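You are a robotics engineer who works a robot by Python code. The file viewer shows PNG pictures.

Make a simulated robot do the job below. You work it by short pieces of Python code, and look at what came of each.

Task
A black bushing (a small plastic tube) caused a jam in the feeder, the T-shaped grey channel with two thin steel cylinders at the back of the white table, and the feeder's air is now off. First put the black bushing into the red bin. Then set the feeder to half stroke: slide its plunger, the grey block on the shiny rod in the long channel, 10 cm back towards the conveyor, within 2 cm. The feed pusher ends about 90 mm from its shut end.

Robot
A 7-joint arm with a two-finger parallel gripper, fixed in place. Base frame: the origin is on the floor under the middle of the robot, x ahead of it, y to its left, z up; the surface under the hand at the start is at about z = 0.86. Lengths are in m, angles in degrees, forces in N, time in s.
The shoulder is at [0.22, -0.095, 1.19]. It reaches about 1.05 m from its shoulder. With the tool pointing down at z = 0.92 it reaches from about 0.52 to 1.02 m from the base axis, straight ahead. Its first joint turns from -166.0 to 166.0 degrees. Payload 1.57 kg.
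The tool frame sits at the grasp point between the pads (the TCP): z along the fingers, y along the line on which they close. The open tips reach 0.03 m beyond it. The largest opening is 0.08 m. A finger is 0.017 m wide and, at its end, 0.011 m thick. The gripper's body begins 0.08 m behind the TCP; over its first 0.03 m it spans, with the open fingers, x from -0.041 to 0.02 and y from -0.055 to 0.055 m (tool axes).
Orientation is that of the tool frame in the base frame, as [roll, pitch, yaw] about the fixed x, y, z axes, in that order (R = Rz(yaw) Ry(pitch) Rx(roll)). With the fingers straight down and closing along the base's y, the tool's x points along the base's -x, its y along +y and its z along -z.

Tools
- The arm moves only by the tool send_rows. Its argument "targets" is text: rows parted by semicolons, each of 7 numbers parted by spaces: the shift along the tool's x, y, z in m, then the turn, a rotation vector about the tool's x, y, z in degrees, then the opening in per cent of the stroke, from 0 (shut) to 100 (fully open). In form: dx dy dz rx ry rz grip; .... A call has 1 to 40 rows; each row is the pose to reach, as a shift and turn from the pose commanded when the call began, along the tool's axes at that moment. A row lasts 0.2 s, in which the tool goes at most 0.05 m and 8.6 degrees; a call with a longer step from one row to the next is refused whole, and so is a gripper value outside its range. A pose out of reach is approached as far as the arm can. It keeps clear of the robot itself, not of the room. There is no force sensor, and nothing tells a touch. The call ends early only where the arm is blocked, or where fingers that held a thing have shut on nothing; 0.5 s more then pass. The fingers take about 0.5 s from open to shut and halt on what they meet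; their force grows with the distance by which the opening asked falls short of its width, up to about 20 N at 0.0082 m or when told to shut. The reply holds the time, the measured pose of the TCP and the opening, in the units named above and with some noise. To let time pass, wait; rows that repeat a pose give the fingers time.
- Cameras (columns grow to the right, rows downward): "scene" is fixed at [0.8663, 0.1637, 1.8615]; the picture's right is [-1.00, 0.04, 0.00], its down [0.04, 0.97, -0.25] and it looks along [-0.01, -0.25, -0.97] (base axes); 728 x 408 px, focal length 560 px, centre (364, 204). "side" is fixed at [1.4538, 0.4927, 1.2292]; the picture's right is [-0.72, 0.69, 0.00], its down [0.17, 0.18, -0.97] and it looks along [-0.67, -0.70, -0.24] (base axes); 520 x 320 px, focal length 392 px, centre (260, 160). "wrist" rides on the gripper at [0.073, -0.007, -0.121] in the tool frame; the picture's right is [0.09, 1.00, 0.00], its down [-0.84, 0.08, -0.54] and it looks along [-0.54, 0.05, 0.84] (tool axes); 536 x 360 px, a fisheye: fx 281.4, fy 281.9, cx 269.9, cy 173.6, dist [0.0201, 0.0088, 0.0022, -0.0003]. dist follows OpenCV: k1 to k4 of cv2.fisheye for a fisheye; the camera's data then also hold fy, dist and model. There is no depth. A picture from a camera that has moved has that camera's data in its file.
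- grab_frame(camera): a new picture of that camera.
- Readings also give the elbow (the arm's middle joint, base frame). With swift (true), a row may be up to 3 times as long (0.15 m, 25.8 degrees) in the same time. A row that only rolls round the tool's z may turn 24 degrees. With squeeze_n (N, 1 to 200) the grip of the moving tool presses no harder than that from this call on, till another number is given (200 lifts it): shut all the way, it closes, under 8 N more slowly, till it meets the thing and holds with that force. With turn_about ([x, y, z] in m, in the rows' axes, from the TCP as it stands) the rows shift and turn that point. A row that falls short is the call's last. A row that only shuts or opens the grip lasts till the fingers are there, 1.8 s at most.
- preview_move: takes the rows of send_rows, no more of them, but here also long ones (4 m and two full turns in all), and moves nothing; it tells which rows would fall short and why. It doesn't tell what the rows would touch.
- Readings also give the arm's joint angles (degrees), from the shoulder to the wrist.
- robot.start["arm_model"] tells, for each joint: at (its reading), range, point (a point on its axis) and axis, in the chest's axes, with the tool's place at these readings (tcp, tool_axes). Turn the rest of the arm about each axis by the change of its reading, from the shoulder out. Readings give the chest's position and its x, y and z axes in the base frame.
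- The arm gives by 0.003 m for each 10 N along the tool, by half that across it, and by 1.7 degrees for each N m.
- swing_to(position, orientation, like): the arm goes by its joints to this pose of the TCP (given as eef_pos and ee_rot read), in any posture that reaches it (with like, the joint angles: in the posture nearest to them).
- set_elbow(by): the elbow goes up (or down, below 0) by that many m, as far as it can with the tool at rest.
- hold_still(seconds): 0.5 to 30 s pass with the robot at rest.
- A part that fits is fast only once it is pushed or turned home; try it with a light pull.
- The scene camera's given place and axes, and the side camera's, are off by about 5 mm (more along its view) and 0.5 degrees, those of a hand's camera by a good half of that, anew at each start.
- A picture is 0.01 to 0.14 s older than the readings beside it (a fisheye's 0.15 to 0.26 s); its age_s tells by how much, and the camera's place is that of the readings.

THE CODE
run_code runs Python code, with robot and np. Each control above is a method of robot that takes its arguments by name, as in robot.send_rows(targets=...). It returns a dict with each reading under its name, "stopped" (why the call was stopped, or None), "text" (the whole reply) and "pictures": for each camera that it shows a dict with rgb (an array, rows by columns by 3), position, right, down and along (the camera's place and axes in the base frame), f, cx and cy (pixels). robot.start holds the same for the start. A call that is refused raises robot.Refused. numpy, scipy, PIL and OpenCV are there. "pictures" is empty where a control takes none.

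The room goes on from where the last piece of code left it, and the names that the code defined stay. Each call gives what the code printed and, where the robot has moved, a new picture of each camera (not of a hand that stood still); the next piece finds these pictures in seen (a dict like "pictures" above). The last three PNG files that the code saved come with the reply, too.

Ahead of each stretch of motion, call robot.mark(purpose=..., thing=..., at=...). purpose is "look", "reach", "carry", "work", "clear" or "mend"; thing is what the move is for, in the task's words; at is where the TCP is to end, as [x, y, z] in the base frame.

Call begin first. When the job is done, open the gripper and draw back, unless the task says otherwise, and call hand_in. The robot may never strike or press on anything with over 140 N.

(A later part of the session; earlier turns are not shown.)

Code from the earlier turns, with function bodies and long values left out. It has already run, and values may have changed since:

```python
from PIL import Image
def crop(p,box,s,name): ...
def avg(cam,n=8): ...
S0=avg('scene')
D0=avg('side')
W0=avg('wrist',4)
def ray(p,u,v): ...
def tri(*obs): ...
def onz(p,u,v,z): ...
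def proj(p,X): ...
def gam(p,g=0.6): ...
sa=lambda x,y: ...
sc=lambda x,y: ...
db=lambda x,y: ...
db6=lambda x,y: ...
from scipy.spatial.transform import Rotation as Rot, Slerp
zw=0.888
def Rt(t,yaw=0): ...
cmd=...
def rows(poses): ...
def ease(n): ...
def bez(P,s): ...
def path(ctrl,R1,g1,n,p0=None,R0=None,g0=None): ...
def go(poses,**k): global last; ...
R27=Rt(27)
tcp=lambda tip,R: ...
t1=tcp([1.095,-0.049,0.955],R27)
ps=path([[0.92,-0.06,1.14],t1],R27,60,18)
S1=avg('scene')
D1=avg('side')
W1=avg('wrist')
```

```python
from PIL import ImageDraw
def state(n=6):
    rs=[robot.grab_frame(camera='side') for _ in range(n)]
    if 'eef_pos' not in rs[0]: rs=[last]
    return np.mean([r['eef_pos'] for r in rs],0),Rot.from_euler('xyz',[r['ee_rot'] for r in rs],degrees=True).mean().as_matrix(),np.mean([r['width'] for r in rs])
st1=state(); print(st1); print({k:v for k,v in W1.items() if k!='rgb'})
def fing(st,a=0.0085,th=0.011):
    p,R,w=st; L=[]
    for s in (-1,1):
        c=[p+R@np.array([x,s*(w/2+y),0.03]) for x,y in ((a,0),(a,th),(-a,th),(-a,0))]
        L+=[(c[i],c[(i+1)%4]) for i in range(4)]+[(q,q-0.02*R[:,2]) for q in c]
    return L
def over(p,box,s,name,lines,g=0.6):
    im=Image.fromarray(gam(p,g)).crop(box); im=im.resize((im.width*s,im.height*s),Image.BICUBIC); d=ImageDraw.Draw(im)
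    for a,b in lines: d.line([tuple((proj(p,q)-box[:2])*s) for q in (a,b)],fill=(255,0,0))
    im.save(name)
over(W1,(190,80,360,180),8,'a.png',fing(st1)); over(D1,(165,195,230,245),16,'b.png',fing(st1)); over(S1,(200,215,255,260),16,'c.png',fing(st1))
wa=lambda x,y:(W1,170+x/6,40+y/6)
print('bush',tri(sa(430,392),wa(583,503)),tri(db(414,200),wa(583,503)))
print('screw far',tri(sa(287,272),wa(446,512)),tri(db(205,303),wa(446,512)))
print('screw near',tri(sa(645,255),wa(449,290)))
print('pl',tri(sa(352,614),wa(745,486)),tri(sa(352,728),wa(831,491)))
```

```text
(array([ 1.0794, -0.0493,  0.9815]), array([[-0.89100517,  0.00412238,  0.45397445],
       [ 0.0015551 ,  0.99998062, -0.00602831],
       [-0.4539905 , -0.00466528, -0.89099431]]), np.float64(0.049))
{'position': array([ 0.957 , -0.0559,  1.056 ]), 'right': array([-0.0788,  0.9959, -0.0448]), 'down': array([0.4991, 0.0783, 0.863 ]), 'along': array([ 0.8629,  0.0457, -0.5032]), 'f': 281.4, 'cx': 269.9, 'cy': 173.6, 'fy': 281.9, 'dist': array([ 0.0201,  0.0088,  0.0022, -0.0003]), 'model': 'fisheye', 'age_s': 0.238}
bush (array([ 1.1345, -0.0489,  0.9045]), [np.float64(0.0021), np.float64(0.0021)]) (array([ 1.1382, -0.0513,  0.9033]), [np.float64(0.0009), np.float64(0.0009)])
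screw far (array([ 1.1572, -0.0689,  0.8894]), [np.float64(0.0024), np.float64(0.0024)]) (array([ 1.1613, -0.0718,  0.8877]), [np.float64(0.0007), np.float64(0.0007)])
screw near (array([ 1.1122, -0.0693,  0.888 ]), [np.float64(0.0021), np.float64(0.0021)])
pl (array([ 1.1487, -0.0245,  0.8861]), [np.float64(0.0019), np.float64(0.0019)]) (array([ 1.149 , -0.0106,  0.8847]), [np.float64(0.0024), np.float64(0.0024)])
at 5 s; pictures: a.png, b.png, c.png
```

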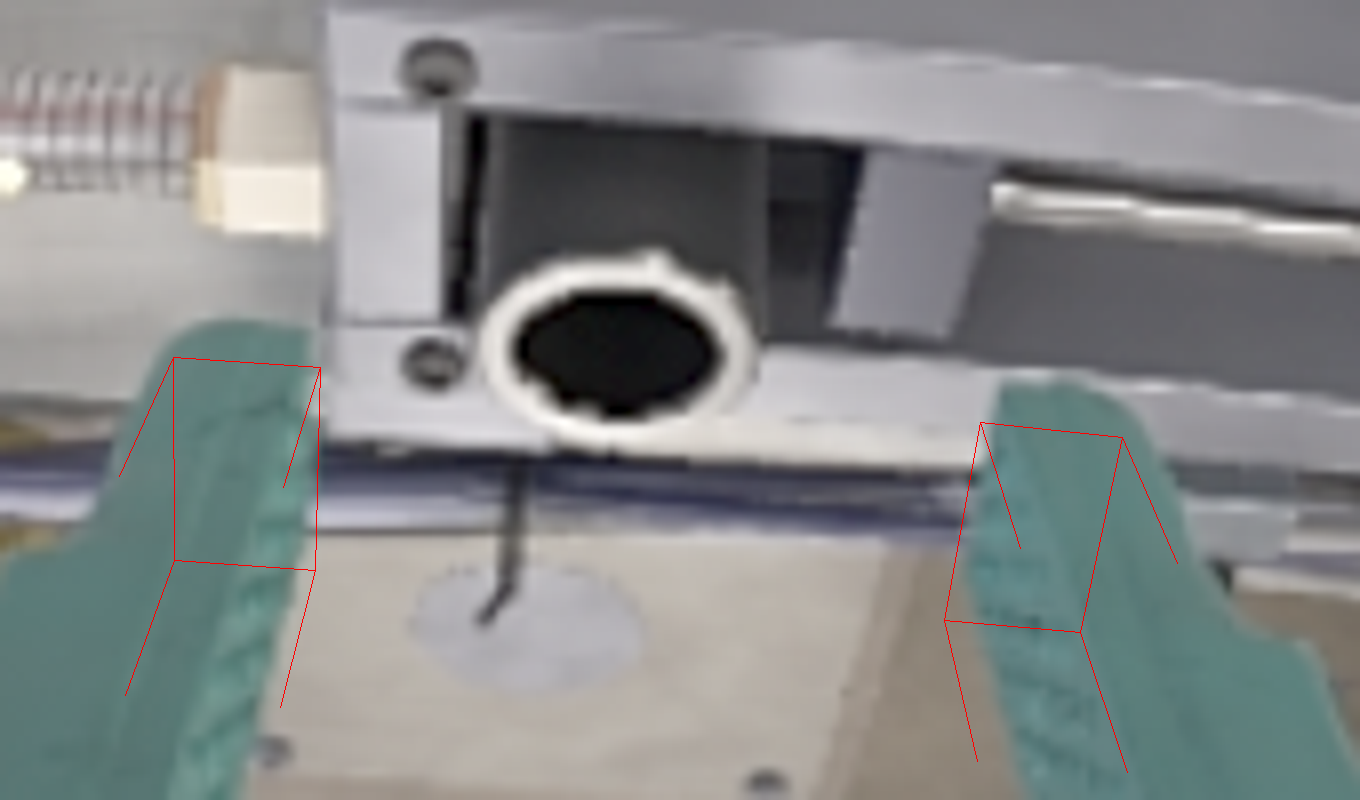

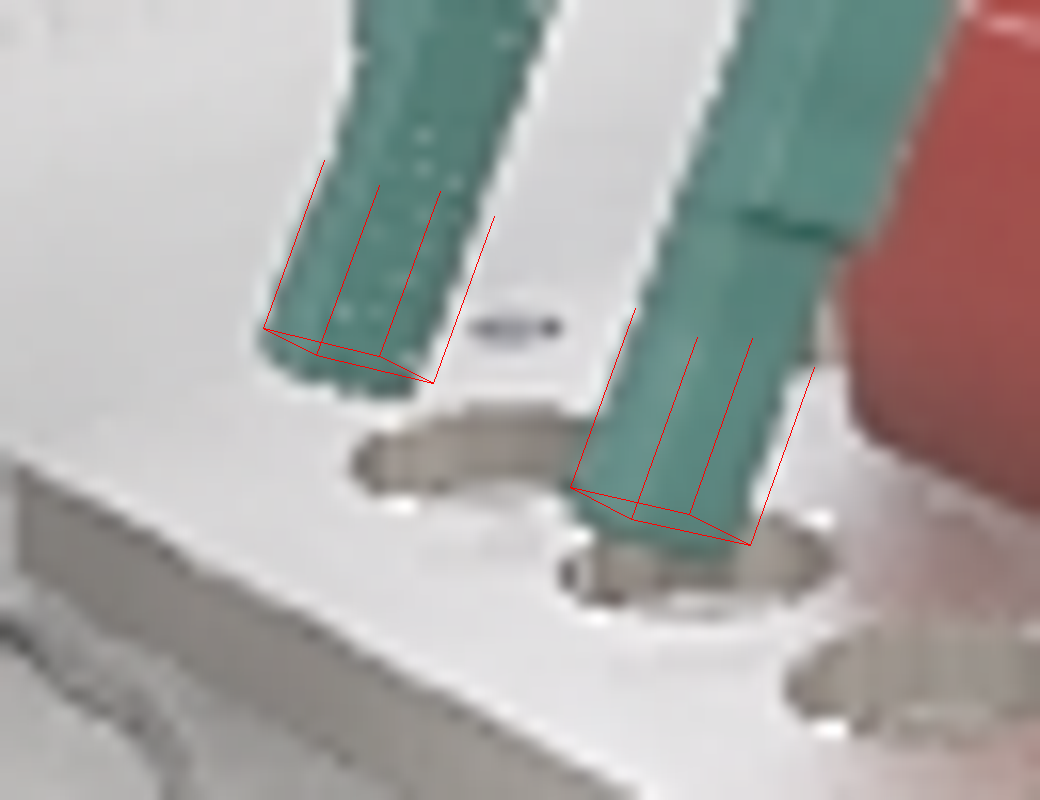

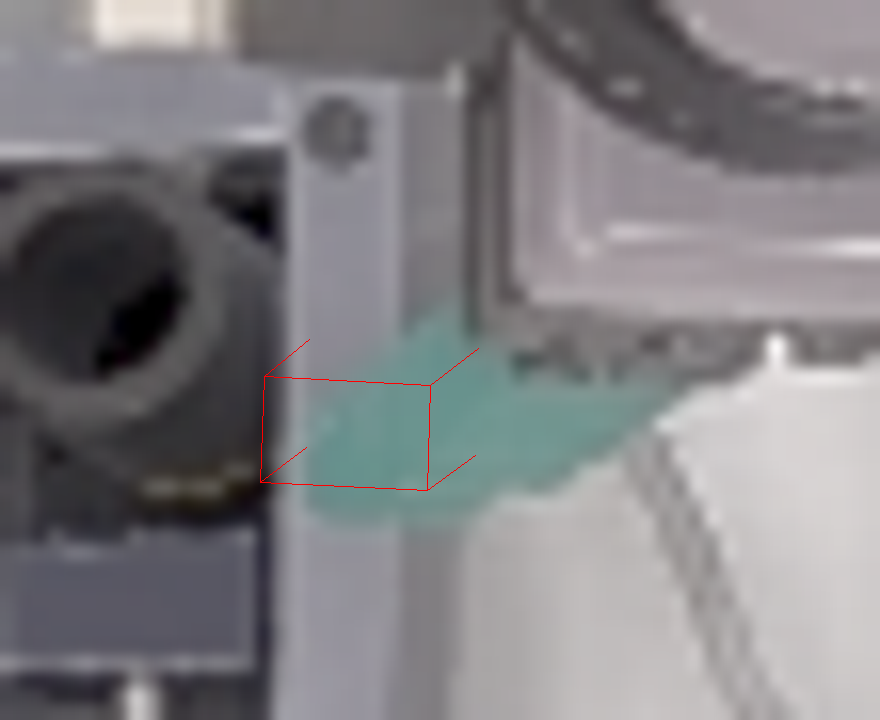

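```python
rs=[robot.grab_frame(camera='wrist') for _ in range(8)]
print(rs[0].keys(), rs[0]['text'])
for r in rs: print(r['pictures']['wrist']['position'],r['pictures']['wrist']['along'])
print(W0['position'],W0['along'],last['pictures']['wrist']['position'] if last['pictures'] else None)
```

```text
dict_keys(['stopped', 'text', 'taken', 'pictures']) taken
[ 0.957  -0.0559  1.056 ] [ 0.8629  0.0457 -0.5032]
[ 0.957  -0.0559  1.056 ] [ 0.8629  0.0457 -0.5032]
[ 0.957  -0.0559  1.056 ] [ 0.8629  0.0457 -0.5032]
[ 0.957  -0.0559  1.056 ] [ 0.8629  0.0457 -0.5032]
[ 0.957  -0.0559  1.056 ] [ 0.8629  0.0457 -0.5032]
[ 0.957  -0.0559  1.056 ] [ 0.8629  0.0457 -0.5032]
[ 0.957  -0.0559  1.056 ] [ 0.8629  0.0457 -0.5032]
[ 0.957  -0.0559  1.056 ] [ 0.8629  0.0457 -0.5032]
[ 0.4919 -0.1704  1.3441] [ 0.5404  0.0491 -0.84  ] None
at 5 s; pictures: none, as the robot has not moved
```

```python
t2=tcp([1.139,-0.0503,0.910],R27)
go(path([t2+[-0.004,0,0.022],t2],R27,58,6))
S2=avg('scene'); D2=avg('side'); W2=avg('wrist')
def st(): return (np.array(last['eef_pos']),Rot.from_euler('xyz',last['ee_rot'],degrees=True).as_matrix(),last['width'])
st2=st(); print(W2['position'],W2['along'])
over(W2,(190,70,360,180),8,'a.png',fing(st2)); over(D2,(145,230,210,285),16,'b.png',fing(st2)); over(S2,(180,205,240,265),16,'c.png',fing(st2))
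```

```text
time: 6.4
eef_pos: [1.1232, -0.049, 0.937]
ee_rot: [-179.8, 26.7, 179.9]
width: 0.0458
joint angles: [-3.4, 76.5, 0.0, 36.3, -15.0, 47.0, -7.1]
elbow: [0.6516, -0.0663, 1.2547]
joints allow a turn about the tool's z of: [200.0, -180.0]
chest position: [0.2206, -0.0012, 1.1893]
chest axes: [[1.0, 0.0, -0.0013], [0.0, 1.0, 0.0004], [0.0013, -0.0004, 1.0]]
stopped None cmd [ 1.1254 -0.0503  0.9367]
[ 1.0035 -0.0544  1.0125] [ 0.8608  0.0469 -0.5068]
at 6 s; pictures: scene, wrist, side, a.png, b.png, c.png
```

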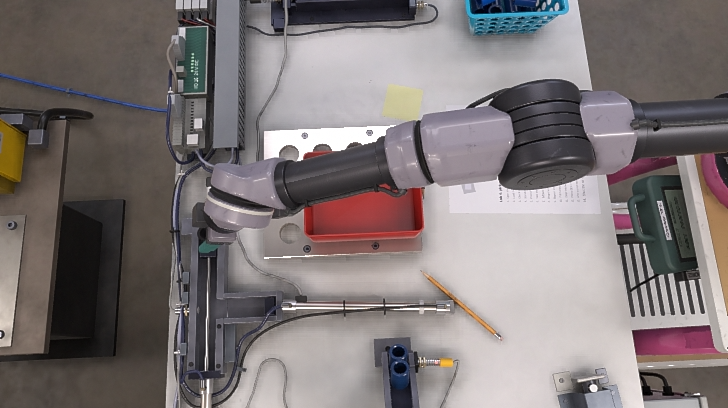

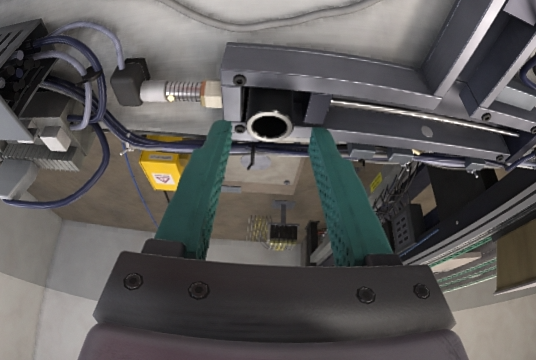

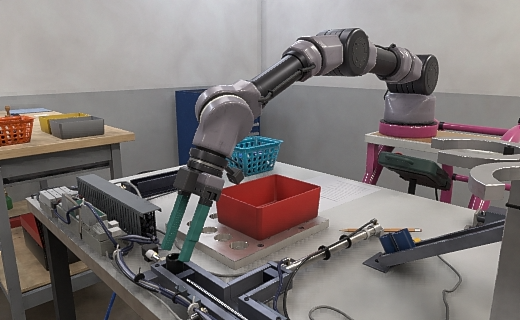

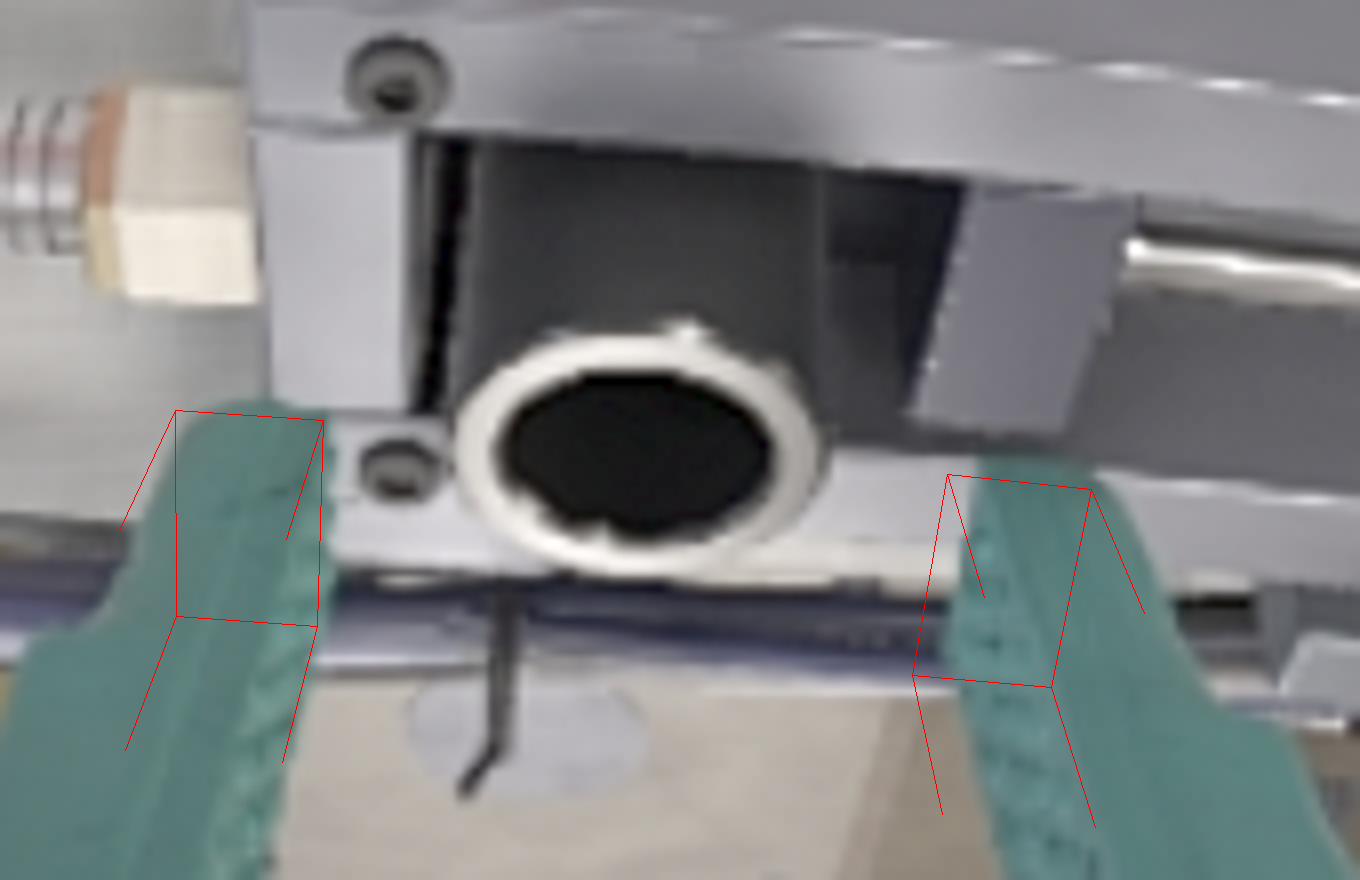

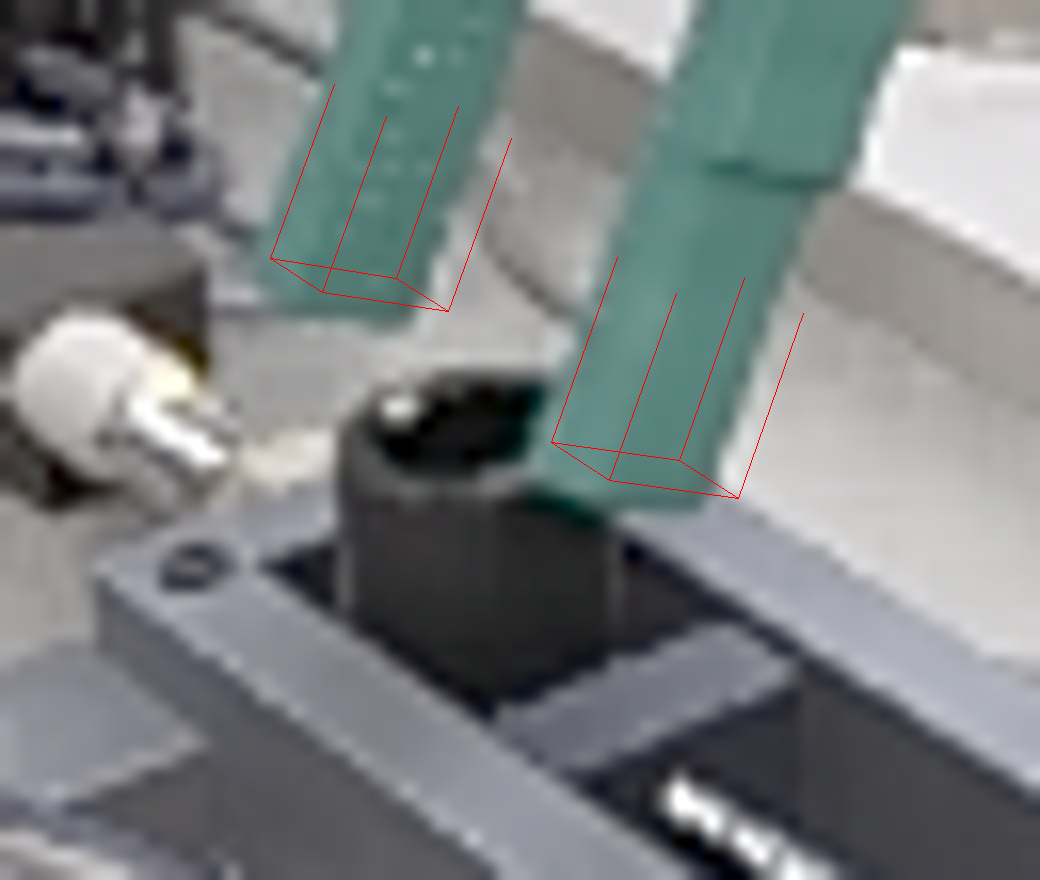

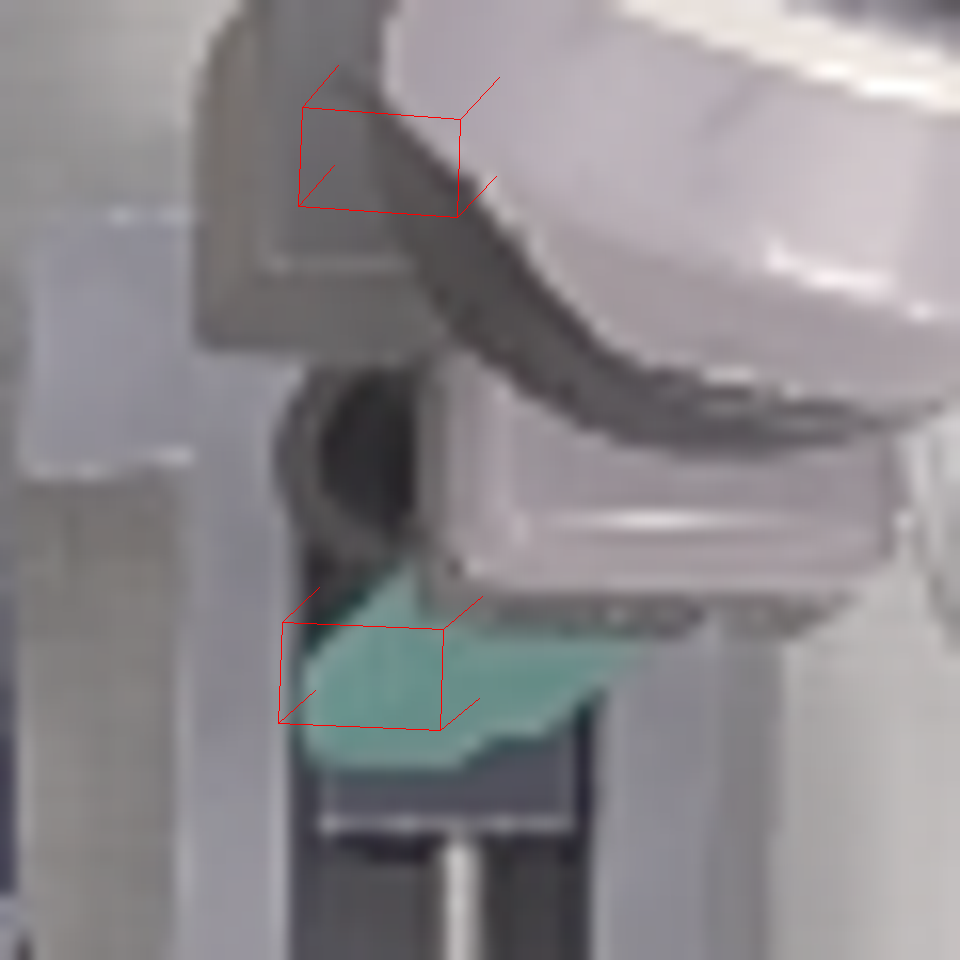

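```python
tipg=np.array([1.141,-0.0513,0.8955]); t3=tcp(tipg,R27)
go(path([t3],R27,56,3)+[(t3,R27,0)])
S3=avg('scene',4); D3=avg('side',4); W3=avg('wrist',4); st3=st()
over(W3,(190,70,360,180),8,'a.png',[]); over(D3,(145,230,210,285),16,'b.png',[])
```

```text
time: 8.5
eef_pos: [1.1268, -0.0507, 0.9245]
ee_rot: [-180.0, 27.0, 179.9]
width: 0.0291
joint angles: [-3.2, 78.3, 0.1, 34.6, -14.8, 46.7, -7.2]
elbow: [0.656, -0.0687, 1.2387]
joints allow a turn about the tool's z of: [200.0, -170.0]
chest position: [0.2206, -0.0012, 1.1893]
chest axes: [[1.0, 0.0, -0.0013], [0.0, 1.0, 0.0004], [0.0013, -0.0004, 1.0]]
stopped None cmd [ 1.1274 -0.0513  0.9222]
at 9 s; pictures: scene, wrist, side, a.png, b.png
```

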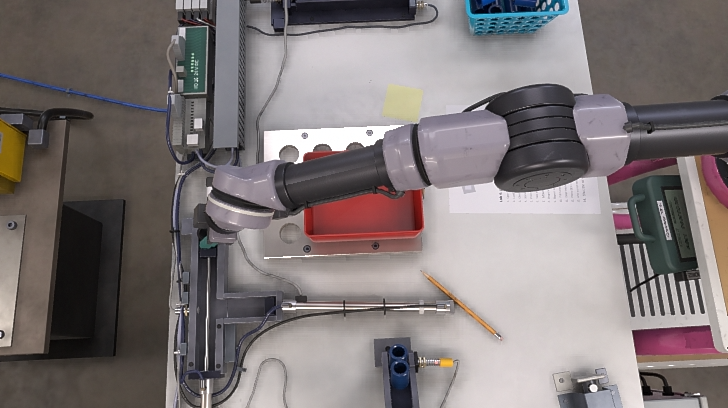

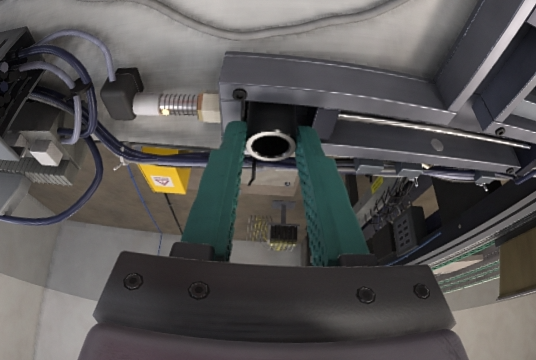

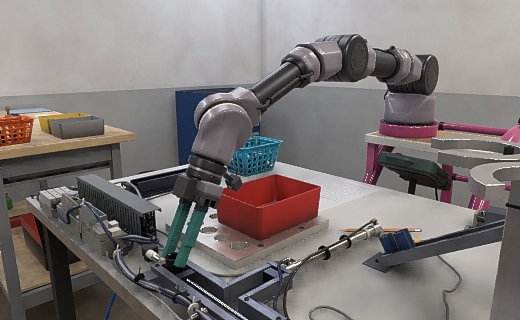

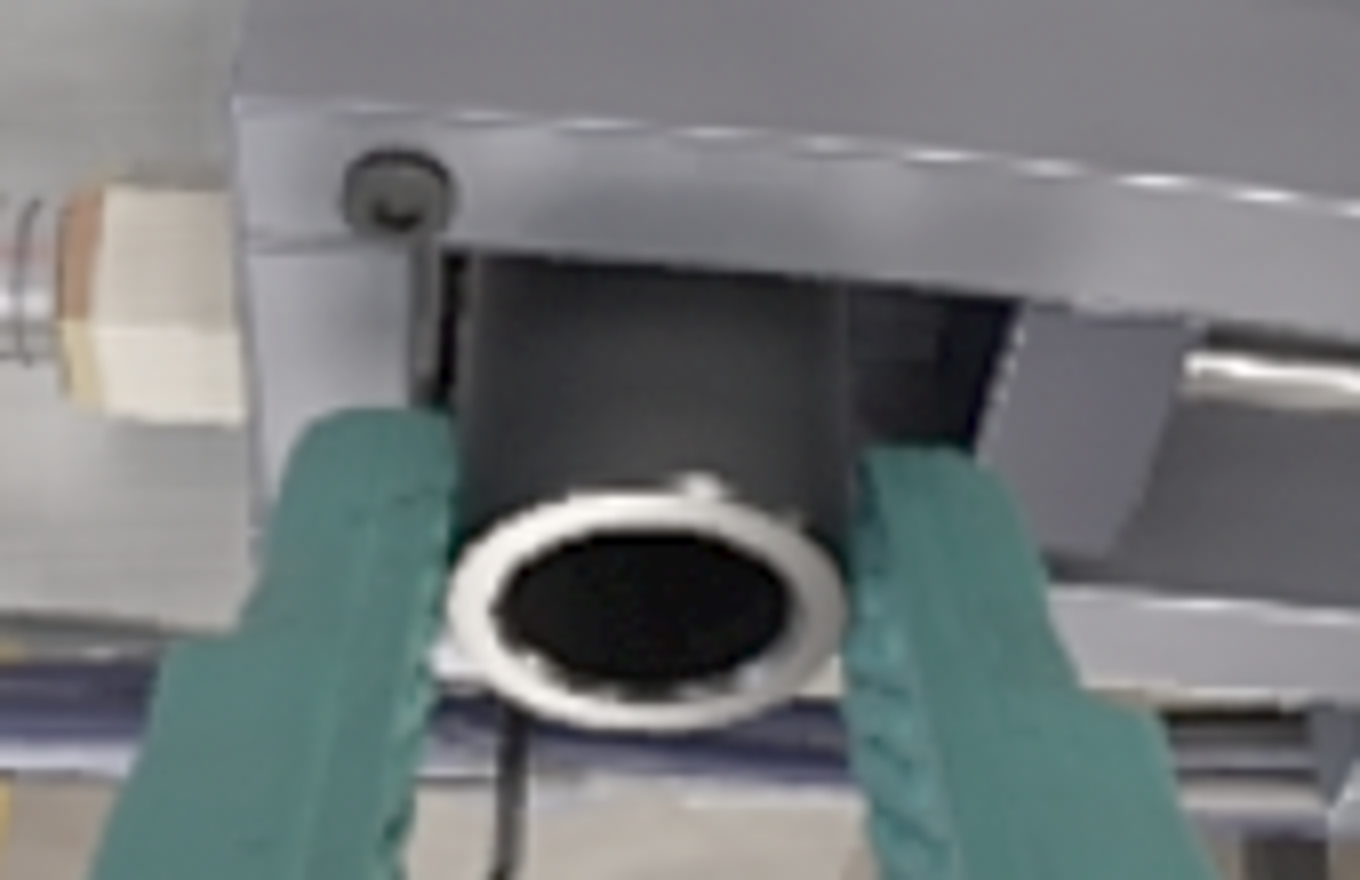

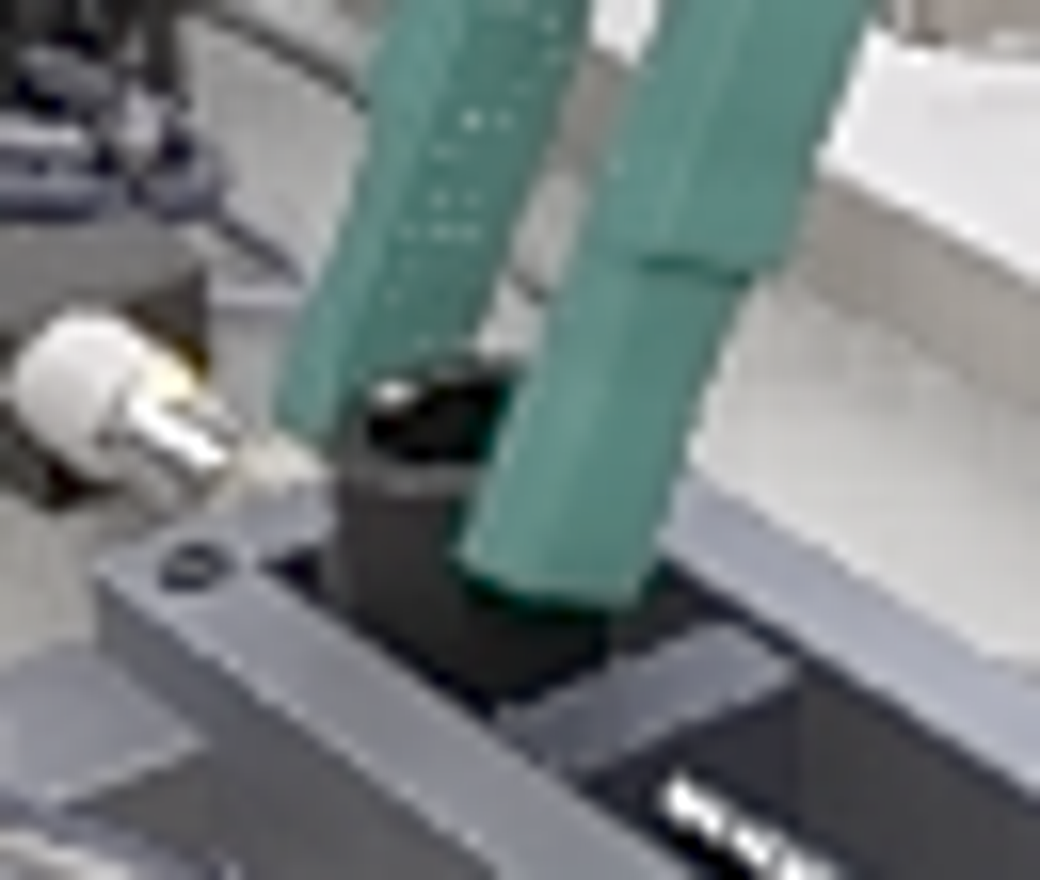

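```python
robot.mark(purpose='carry',thing='black bushing',at=tcp([0.885,-0.10,0.918],R27).round(4).tolist())
go([(t3+[dx,0,dz],R27,0) for dx,dz in ((0,0.005),(0,0.013),(0,0.024),(0,0.038),(-0.002,0.055),(-0.006,0.07))])
S4=avg('scene',4); D4=avg('side',4); W4=avg('wrist',4); st4=st()
over(W4,(190,20,400,180),6,'a.png',[]); over(D4,(145,195,220,285),12,'b.png',[]); over(S4,(170,195,250,275),12,'c.png',[])
```

```text
time: 10.2
eef_pos: [1.1204, -0.05, 0.9955]
ee_rot: [-180.0, 27.0, 179.9]
width: 0.0291
joint angles: [-3.5, 70.7, -0.3, 40.0, -15.2, 49.3, -8.1]
elbow: [0.6431, -0.0708, 1.2964]
joints allow a turn about the tool's z of: [200.0, -170.0]
chest position: [0.2206, -0.0012, 1.1893]
chest axes: [[1.0, 0.0, -0.0013], [0.0, 1.0, 0.0004], [0.0013, -0.0004, 1.0]]
stopped None cmd [ 1.1214 -0.0513  0.9922]
at 10 s; pictures: scene, wrist, side, a.png, b.png, c.png
```

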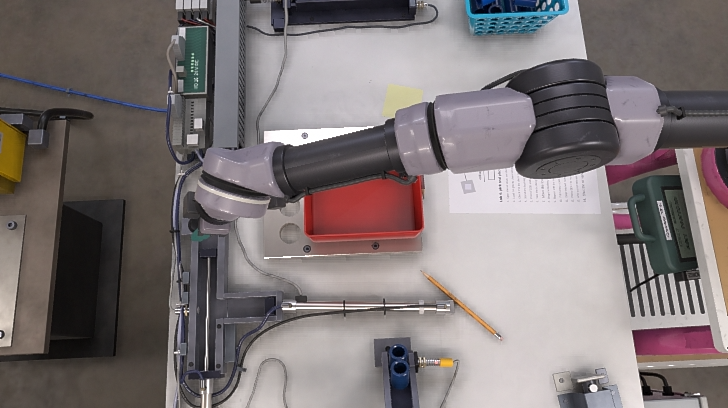

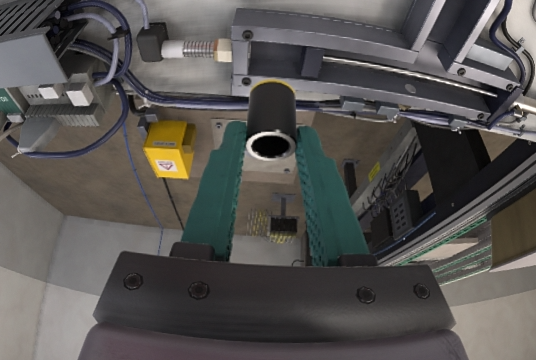

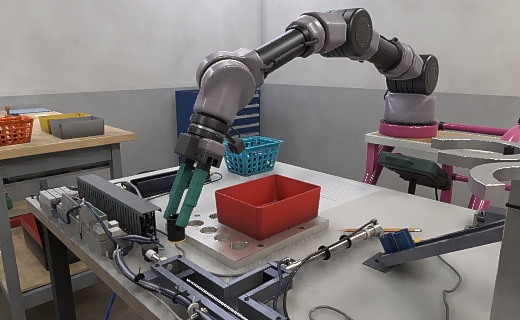

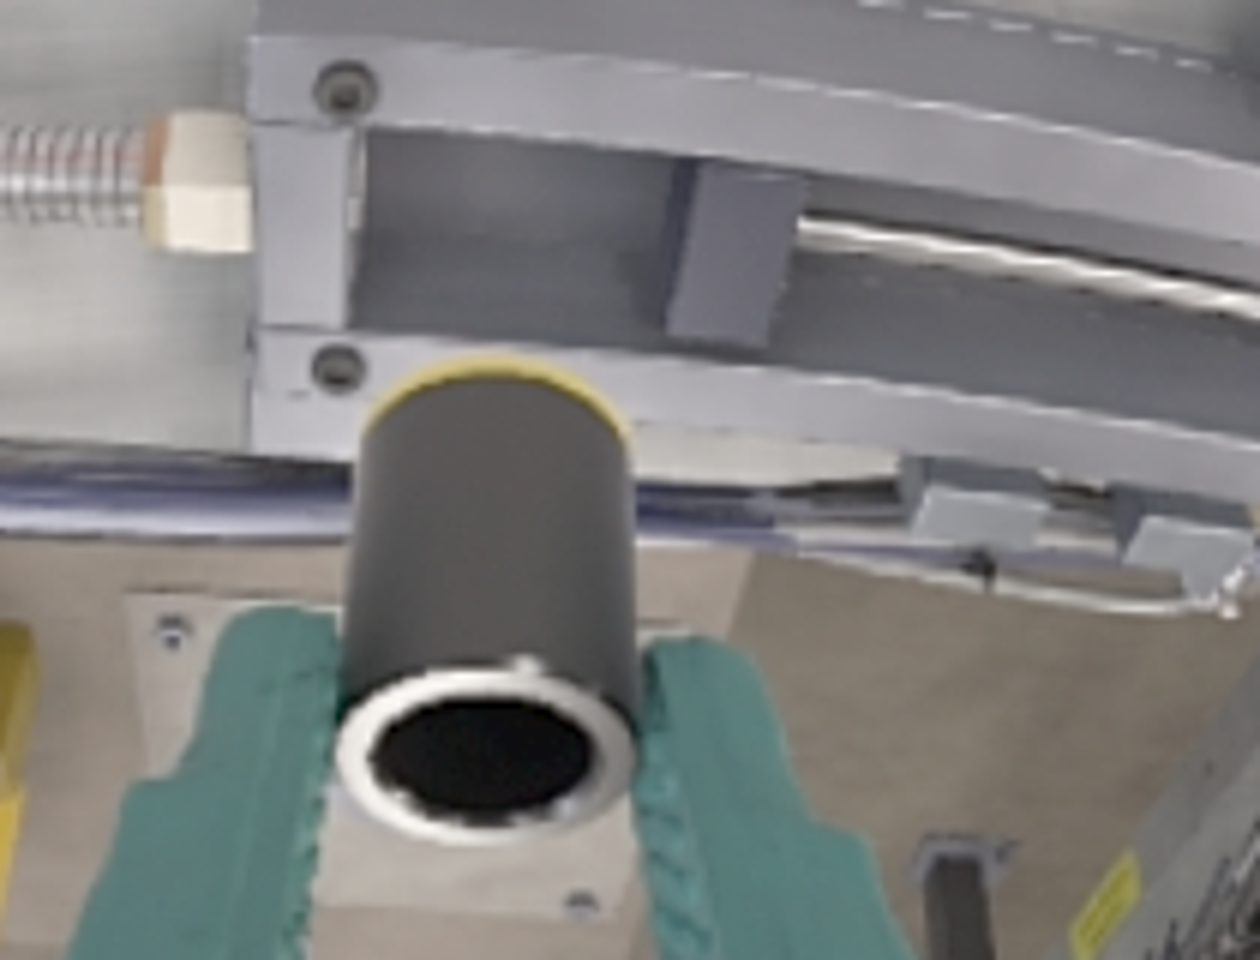

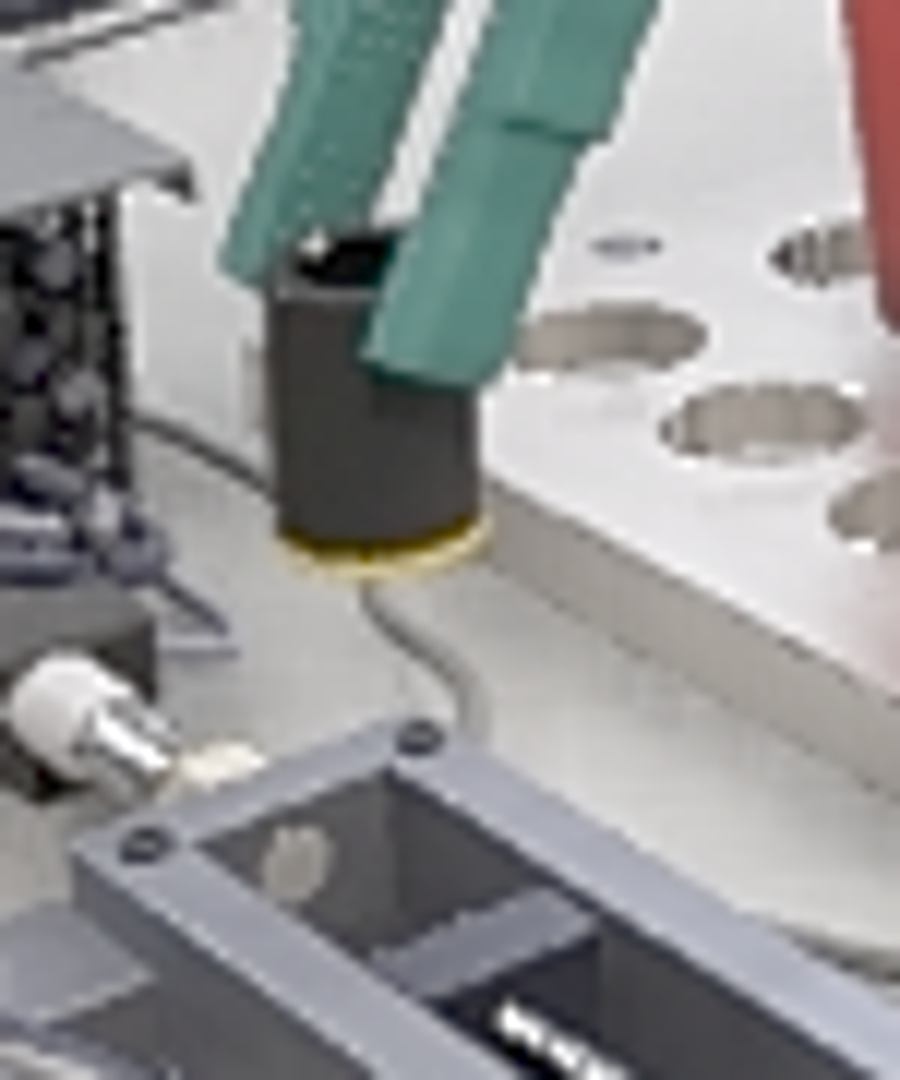

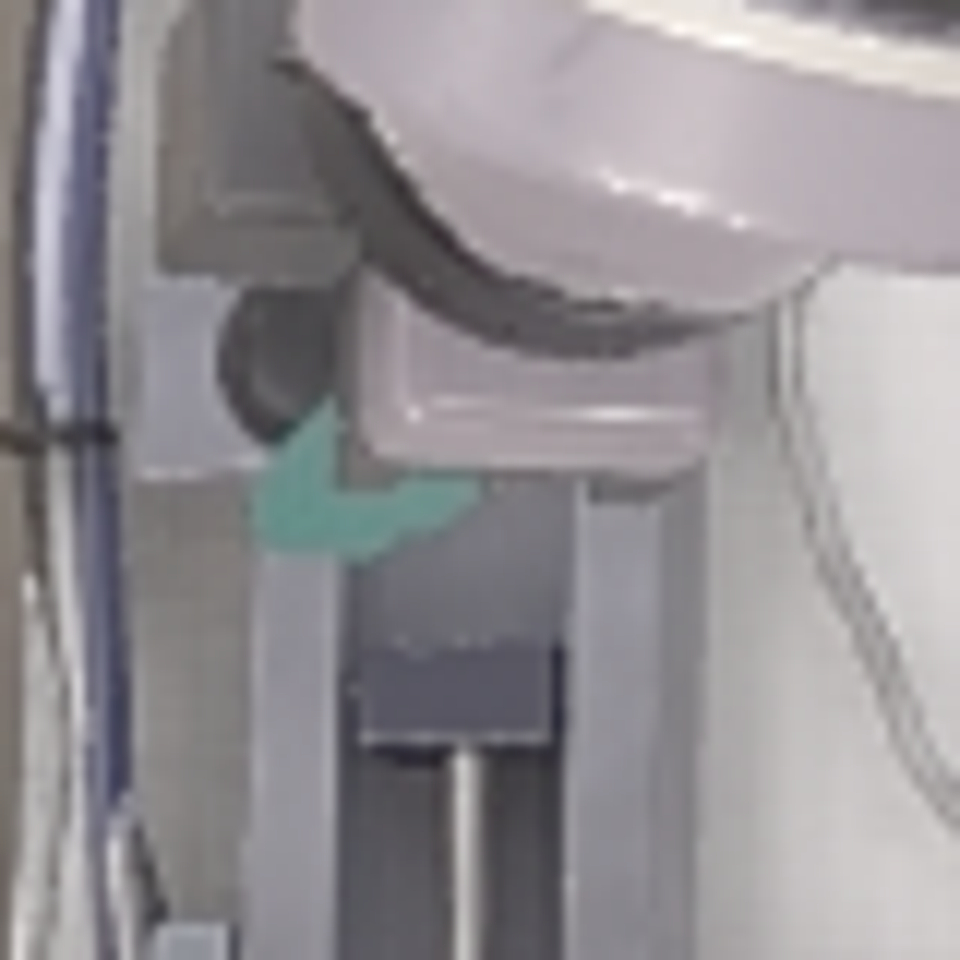

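```python
bx,by=1.1367-0.006,-0.0505
def zat(p,u,v,x,y):
    o,d=ray(p,u,v); t=((np.array([x,y])-o[:2])@d[:2])/(d[:2]@d[:2]); return (o+t*d).round(4)
e=np.array([1.4538-bx,0.4927-by]); e/=np.linalg.norm(e)
print(zat(D4,145+372/12,195+300/12,*(np.array([bx,by])+0.015*e)),zat(D4,145+385/12,195+578/12,*(np.array([bx,by])+0.015*e)))
print(zat(W4,190+490/6,20+668/6,bx-0.015,by),zat(W4,190+500/6,20+353/6,bx-0.015,by))
print('floor corner',tri((S0,409.5,165),(D0,200+605/8,160+325/8)))
print('floor corner far -y',tri((S0,313.5,168.5),(W0,130+618/5,100+662/5)))
print('plate screw',tri((S0,304.8,135.5),(W0,130+467/5,100+663/5)),tri((S0,369.5,132.8),(W0,130+462/5,100+450/5)))
crop(gam(S0,0.8),(290,120,440,260),8,'a.png')
```

```text
[ 1.1397 -0.0384  0.9757] [ 1.14   -0.0386  0.9342]
[ 1.1156 -0.0483  0.9755] [ 1.1156 -0.0489  0.933 ]
floor corner (array([ 0.7704, -0.1659,  0.8824]), [np.float64(0.0017), np.float64(0.0017)])
floor corner far -y (array([ 0.9461, -0.1647,  0.8875]), [np.float64(0.0016), np.float64(0.0016)])
plate screw (array([ 0.962 , -0.234 ,  0.8796]), [np.float64(0.0025), np.float64(0.0025)]) (array([ 0.8407, -0.2355,  0.8767]), [np.float64(0.0023), np.float64(0.0023)])
at 10 s; pictures: a.png
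```

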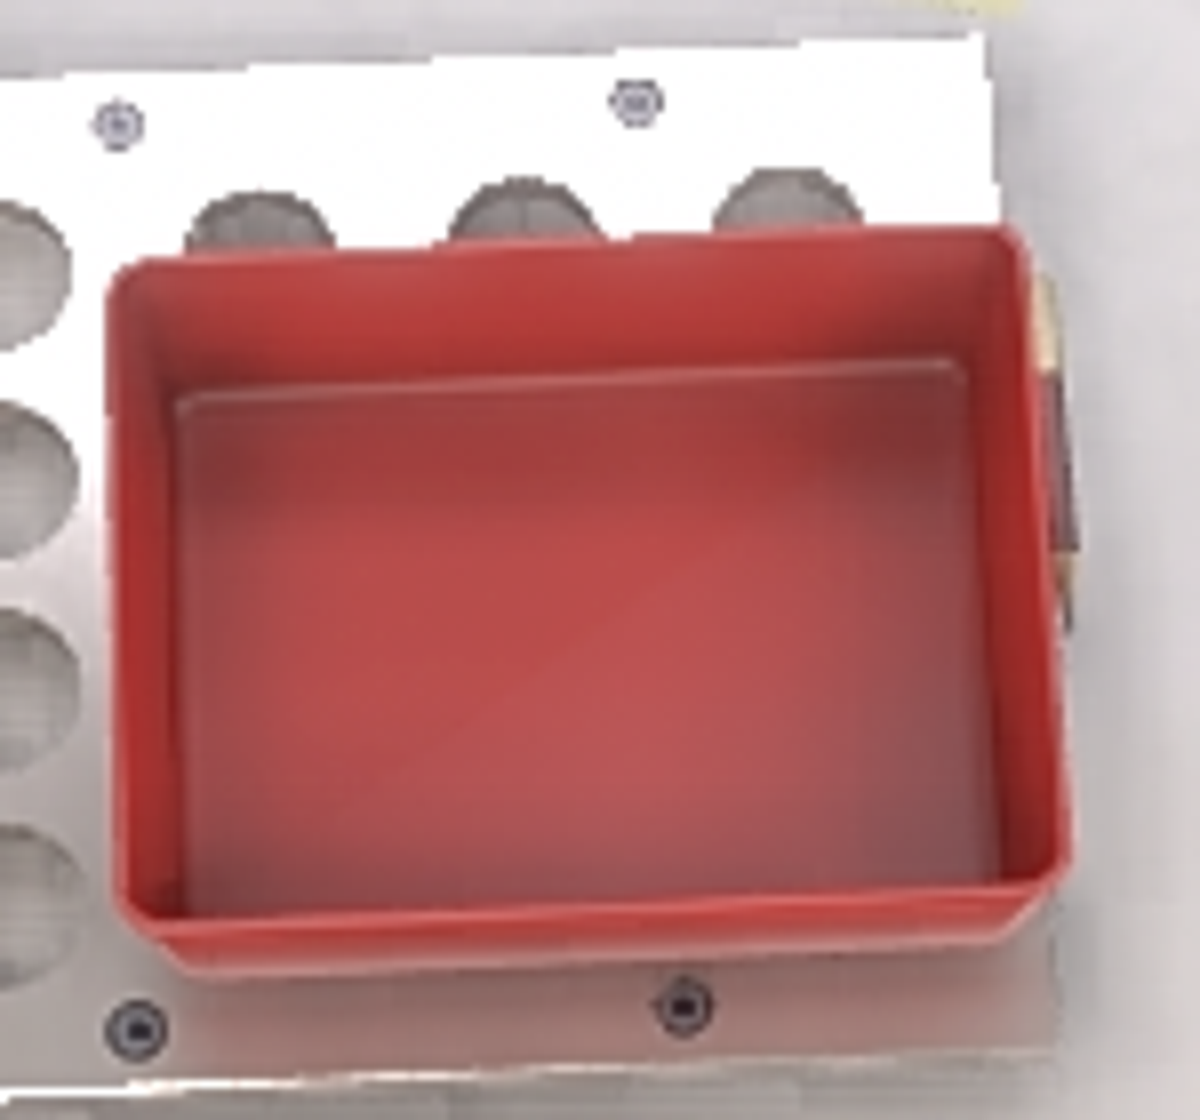

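```python
ps=path([tcp(q,R27) for q in ([1.11,-0.055,1.05],[0.89,-0.10,1.09],[0.885,-0.10,1.02],[0.885,-0.10,0.919])],R27,0,16)
for p,R,g in ps: print((p+0.03*R[:,2]).round(3))
pv=robot.preview_move(targets=rows(ps))['text']; print(pv)
assert 'every row' in pv
go(ps)
S5=avg('scene',4); D5=avg('side',4); W5=avg('wrist',4); st5=st()
over(W5,(90,0,450,240),4,'a.png',[]); over(D5,(200,130,340,260),8,'b.png',fing(st5))
```

```text
[ 1.13  -0.052  0.978]
[ 1.119 -0.054  0.992]
[ 1.104 -0.057  1.006]
[ 1.084 -0.061  1.018]
[ 1.062 -0.065  1.029]
[ 1.036 -0.07   1.038]
[ 1.009 -0.076  1.044]
[ 0.98  -0.081  1.046]
[ 0.952 -0.087  1.043]
[ 0.926 -0.092  1.033]
[ 0.905 -0.096  1.016]
[ 0.893 -0.099  0.994]
[ 0.888 -0.1    0.971]
[ 0.886 -0.1    0.95 ]
[ 0.885 -0.1    0.933]
[ 0.885 -0.1    0.919]
every row is in reach
time: 13.7
eef_pos: [0.8699, -0.1012, 0.9486]
ee_rot: [-180.0, 27.0, 179.8]
width: 0.0291
joint angles: [0.5, 44.4, 0.1, 108.2, -4.2, 0.5, 3.6]
elbow: [0.5509, -0.0981, 1.4727]
joints allow a turn about the tool's z of: [330.0, -250.0]
chest position: [0.2204, -0.0014, 1.1894]
chest axes: [[1.0, 0.0, -0.0011], [0.0, 1.0, 0.0006], [0.0011, -0.0006, 1.0]]
stopped None cmd [ 0.8714 -0.1     0.9457]
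at 14 s; pictures: scene, wrist, side, a.png, b.png
```

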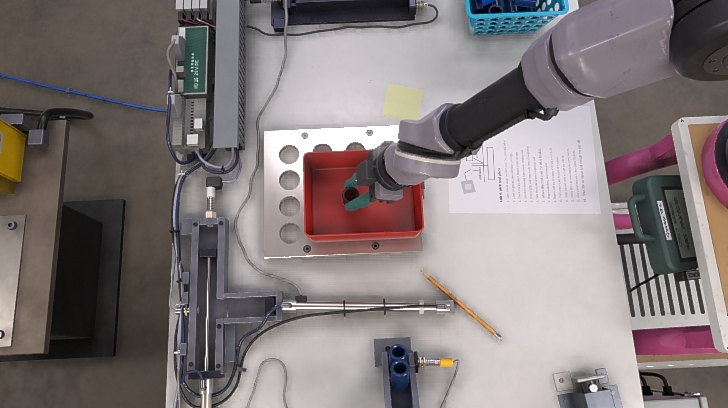

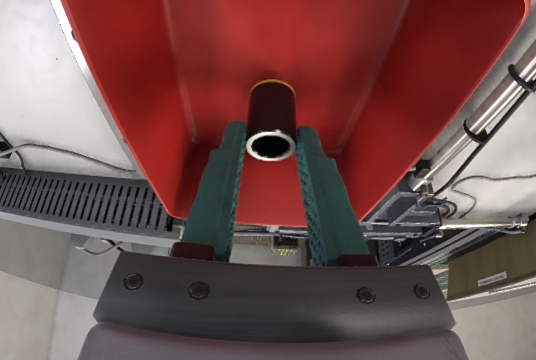

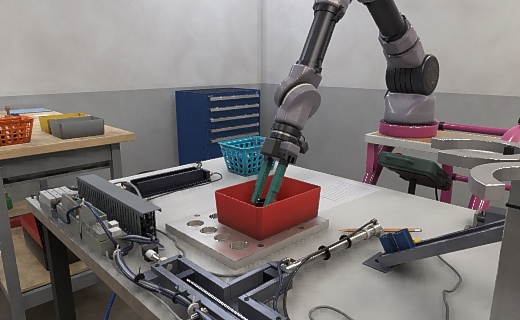

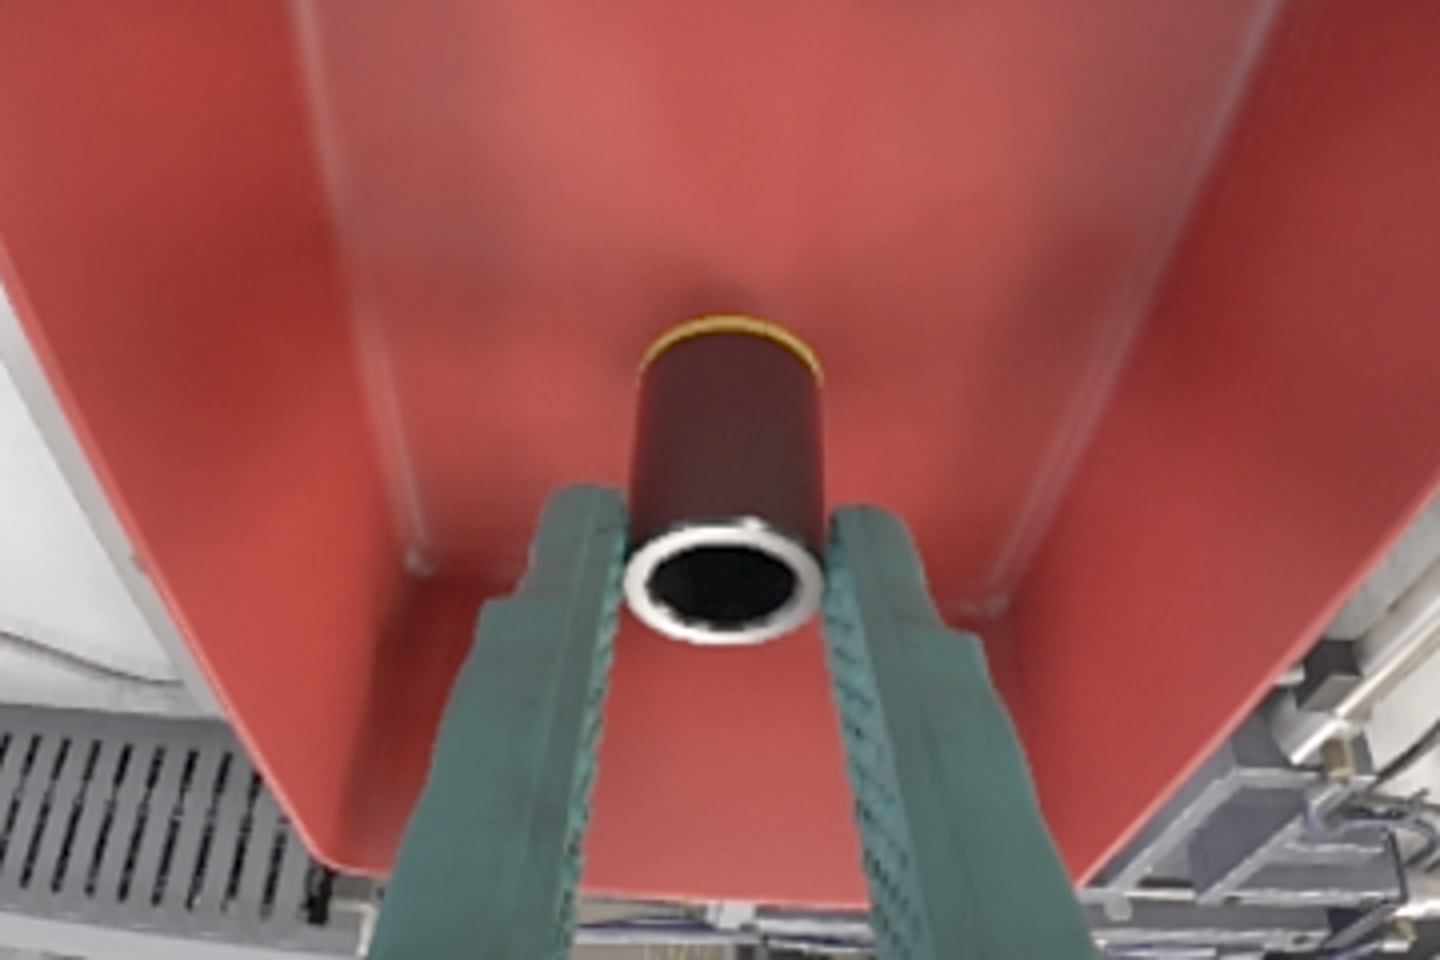

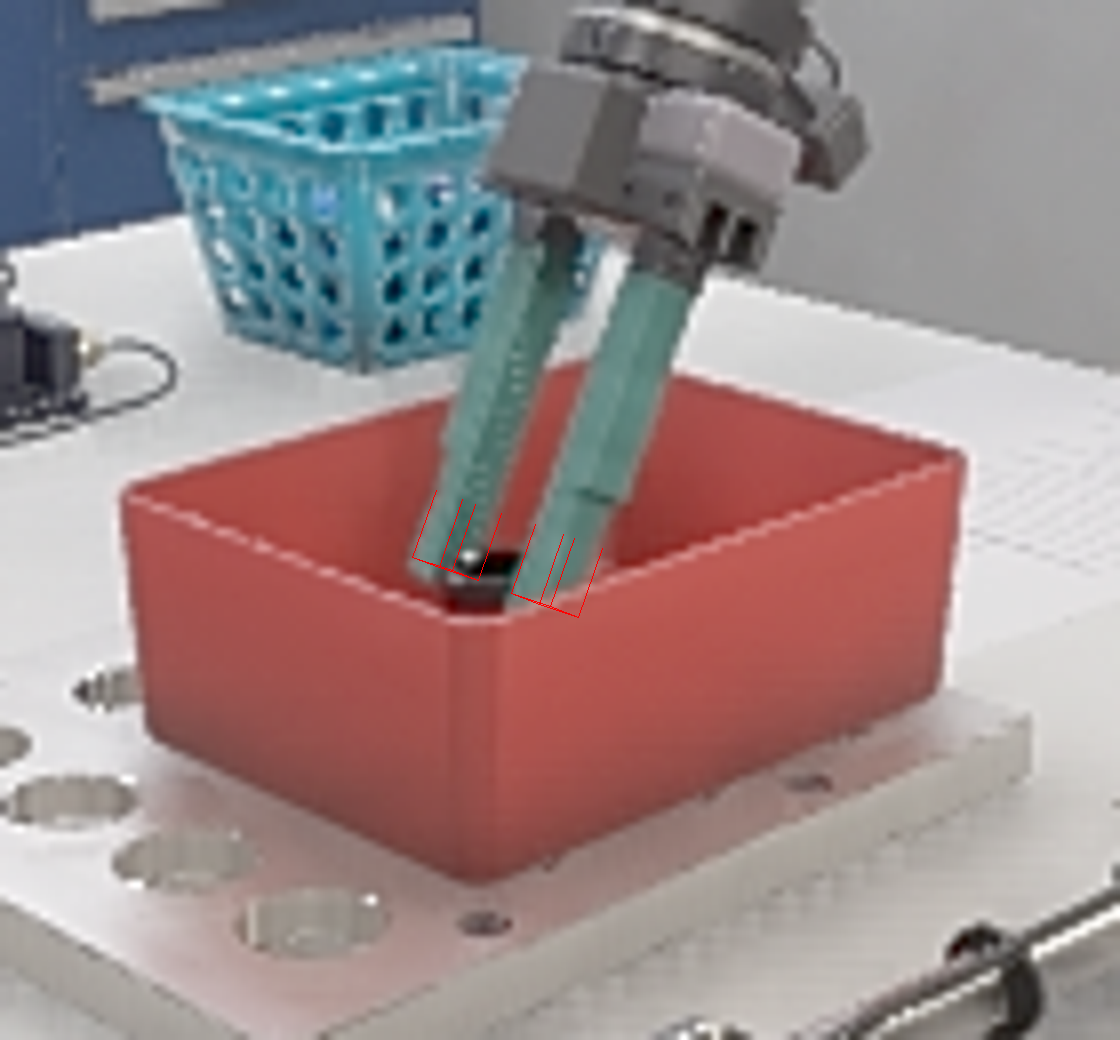

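```python
print('floor',tri((S0,290+183/8,120+403/8),(W5,90+420/4,565/4)))
bt=tri((S5,351.5,194),(W5,90+724/4,584/4)); print('bush top',bt)
print('bottom',zat(W5,90+732/4,314/4,bt[0][0]-0.015,bt[0][1]))
```

```text
floor (array([ 0.9473, -0.1631,  0.8801]), [np.float64(0.001), np.float64(0.001)])
bush top (array([ 0.8774, -0.1002,  0.93  ]), [np.float64(0.0003), np.float64(0.0003)])
bottom [ 0.8625 -0.1022  0.8897]
at 14 s; pictures: none, as the robot has not moved
```

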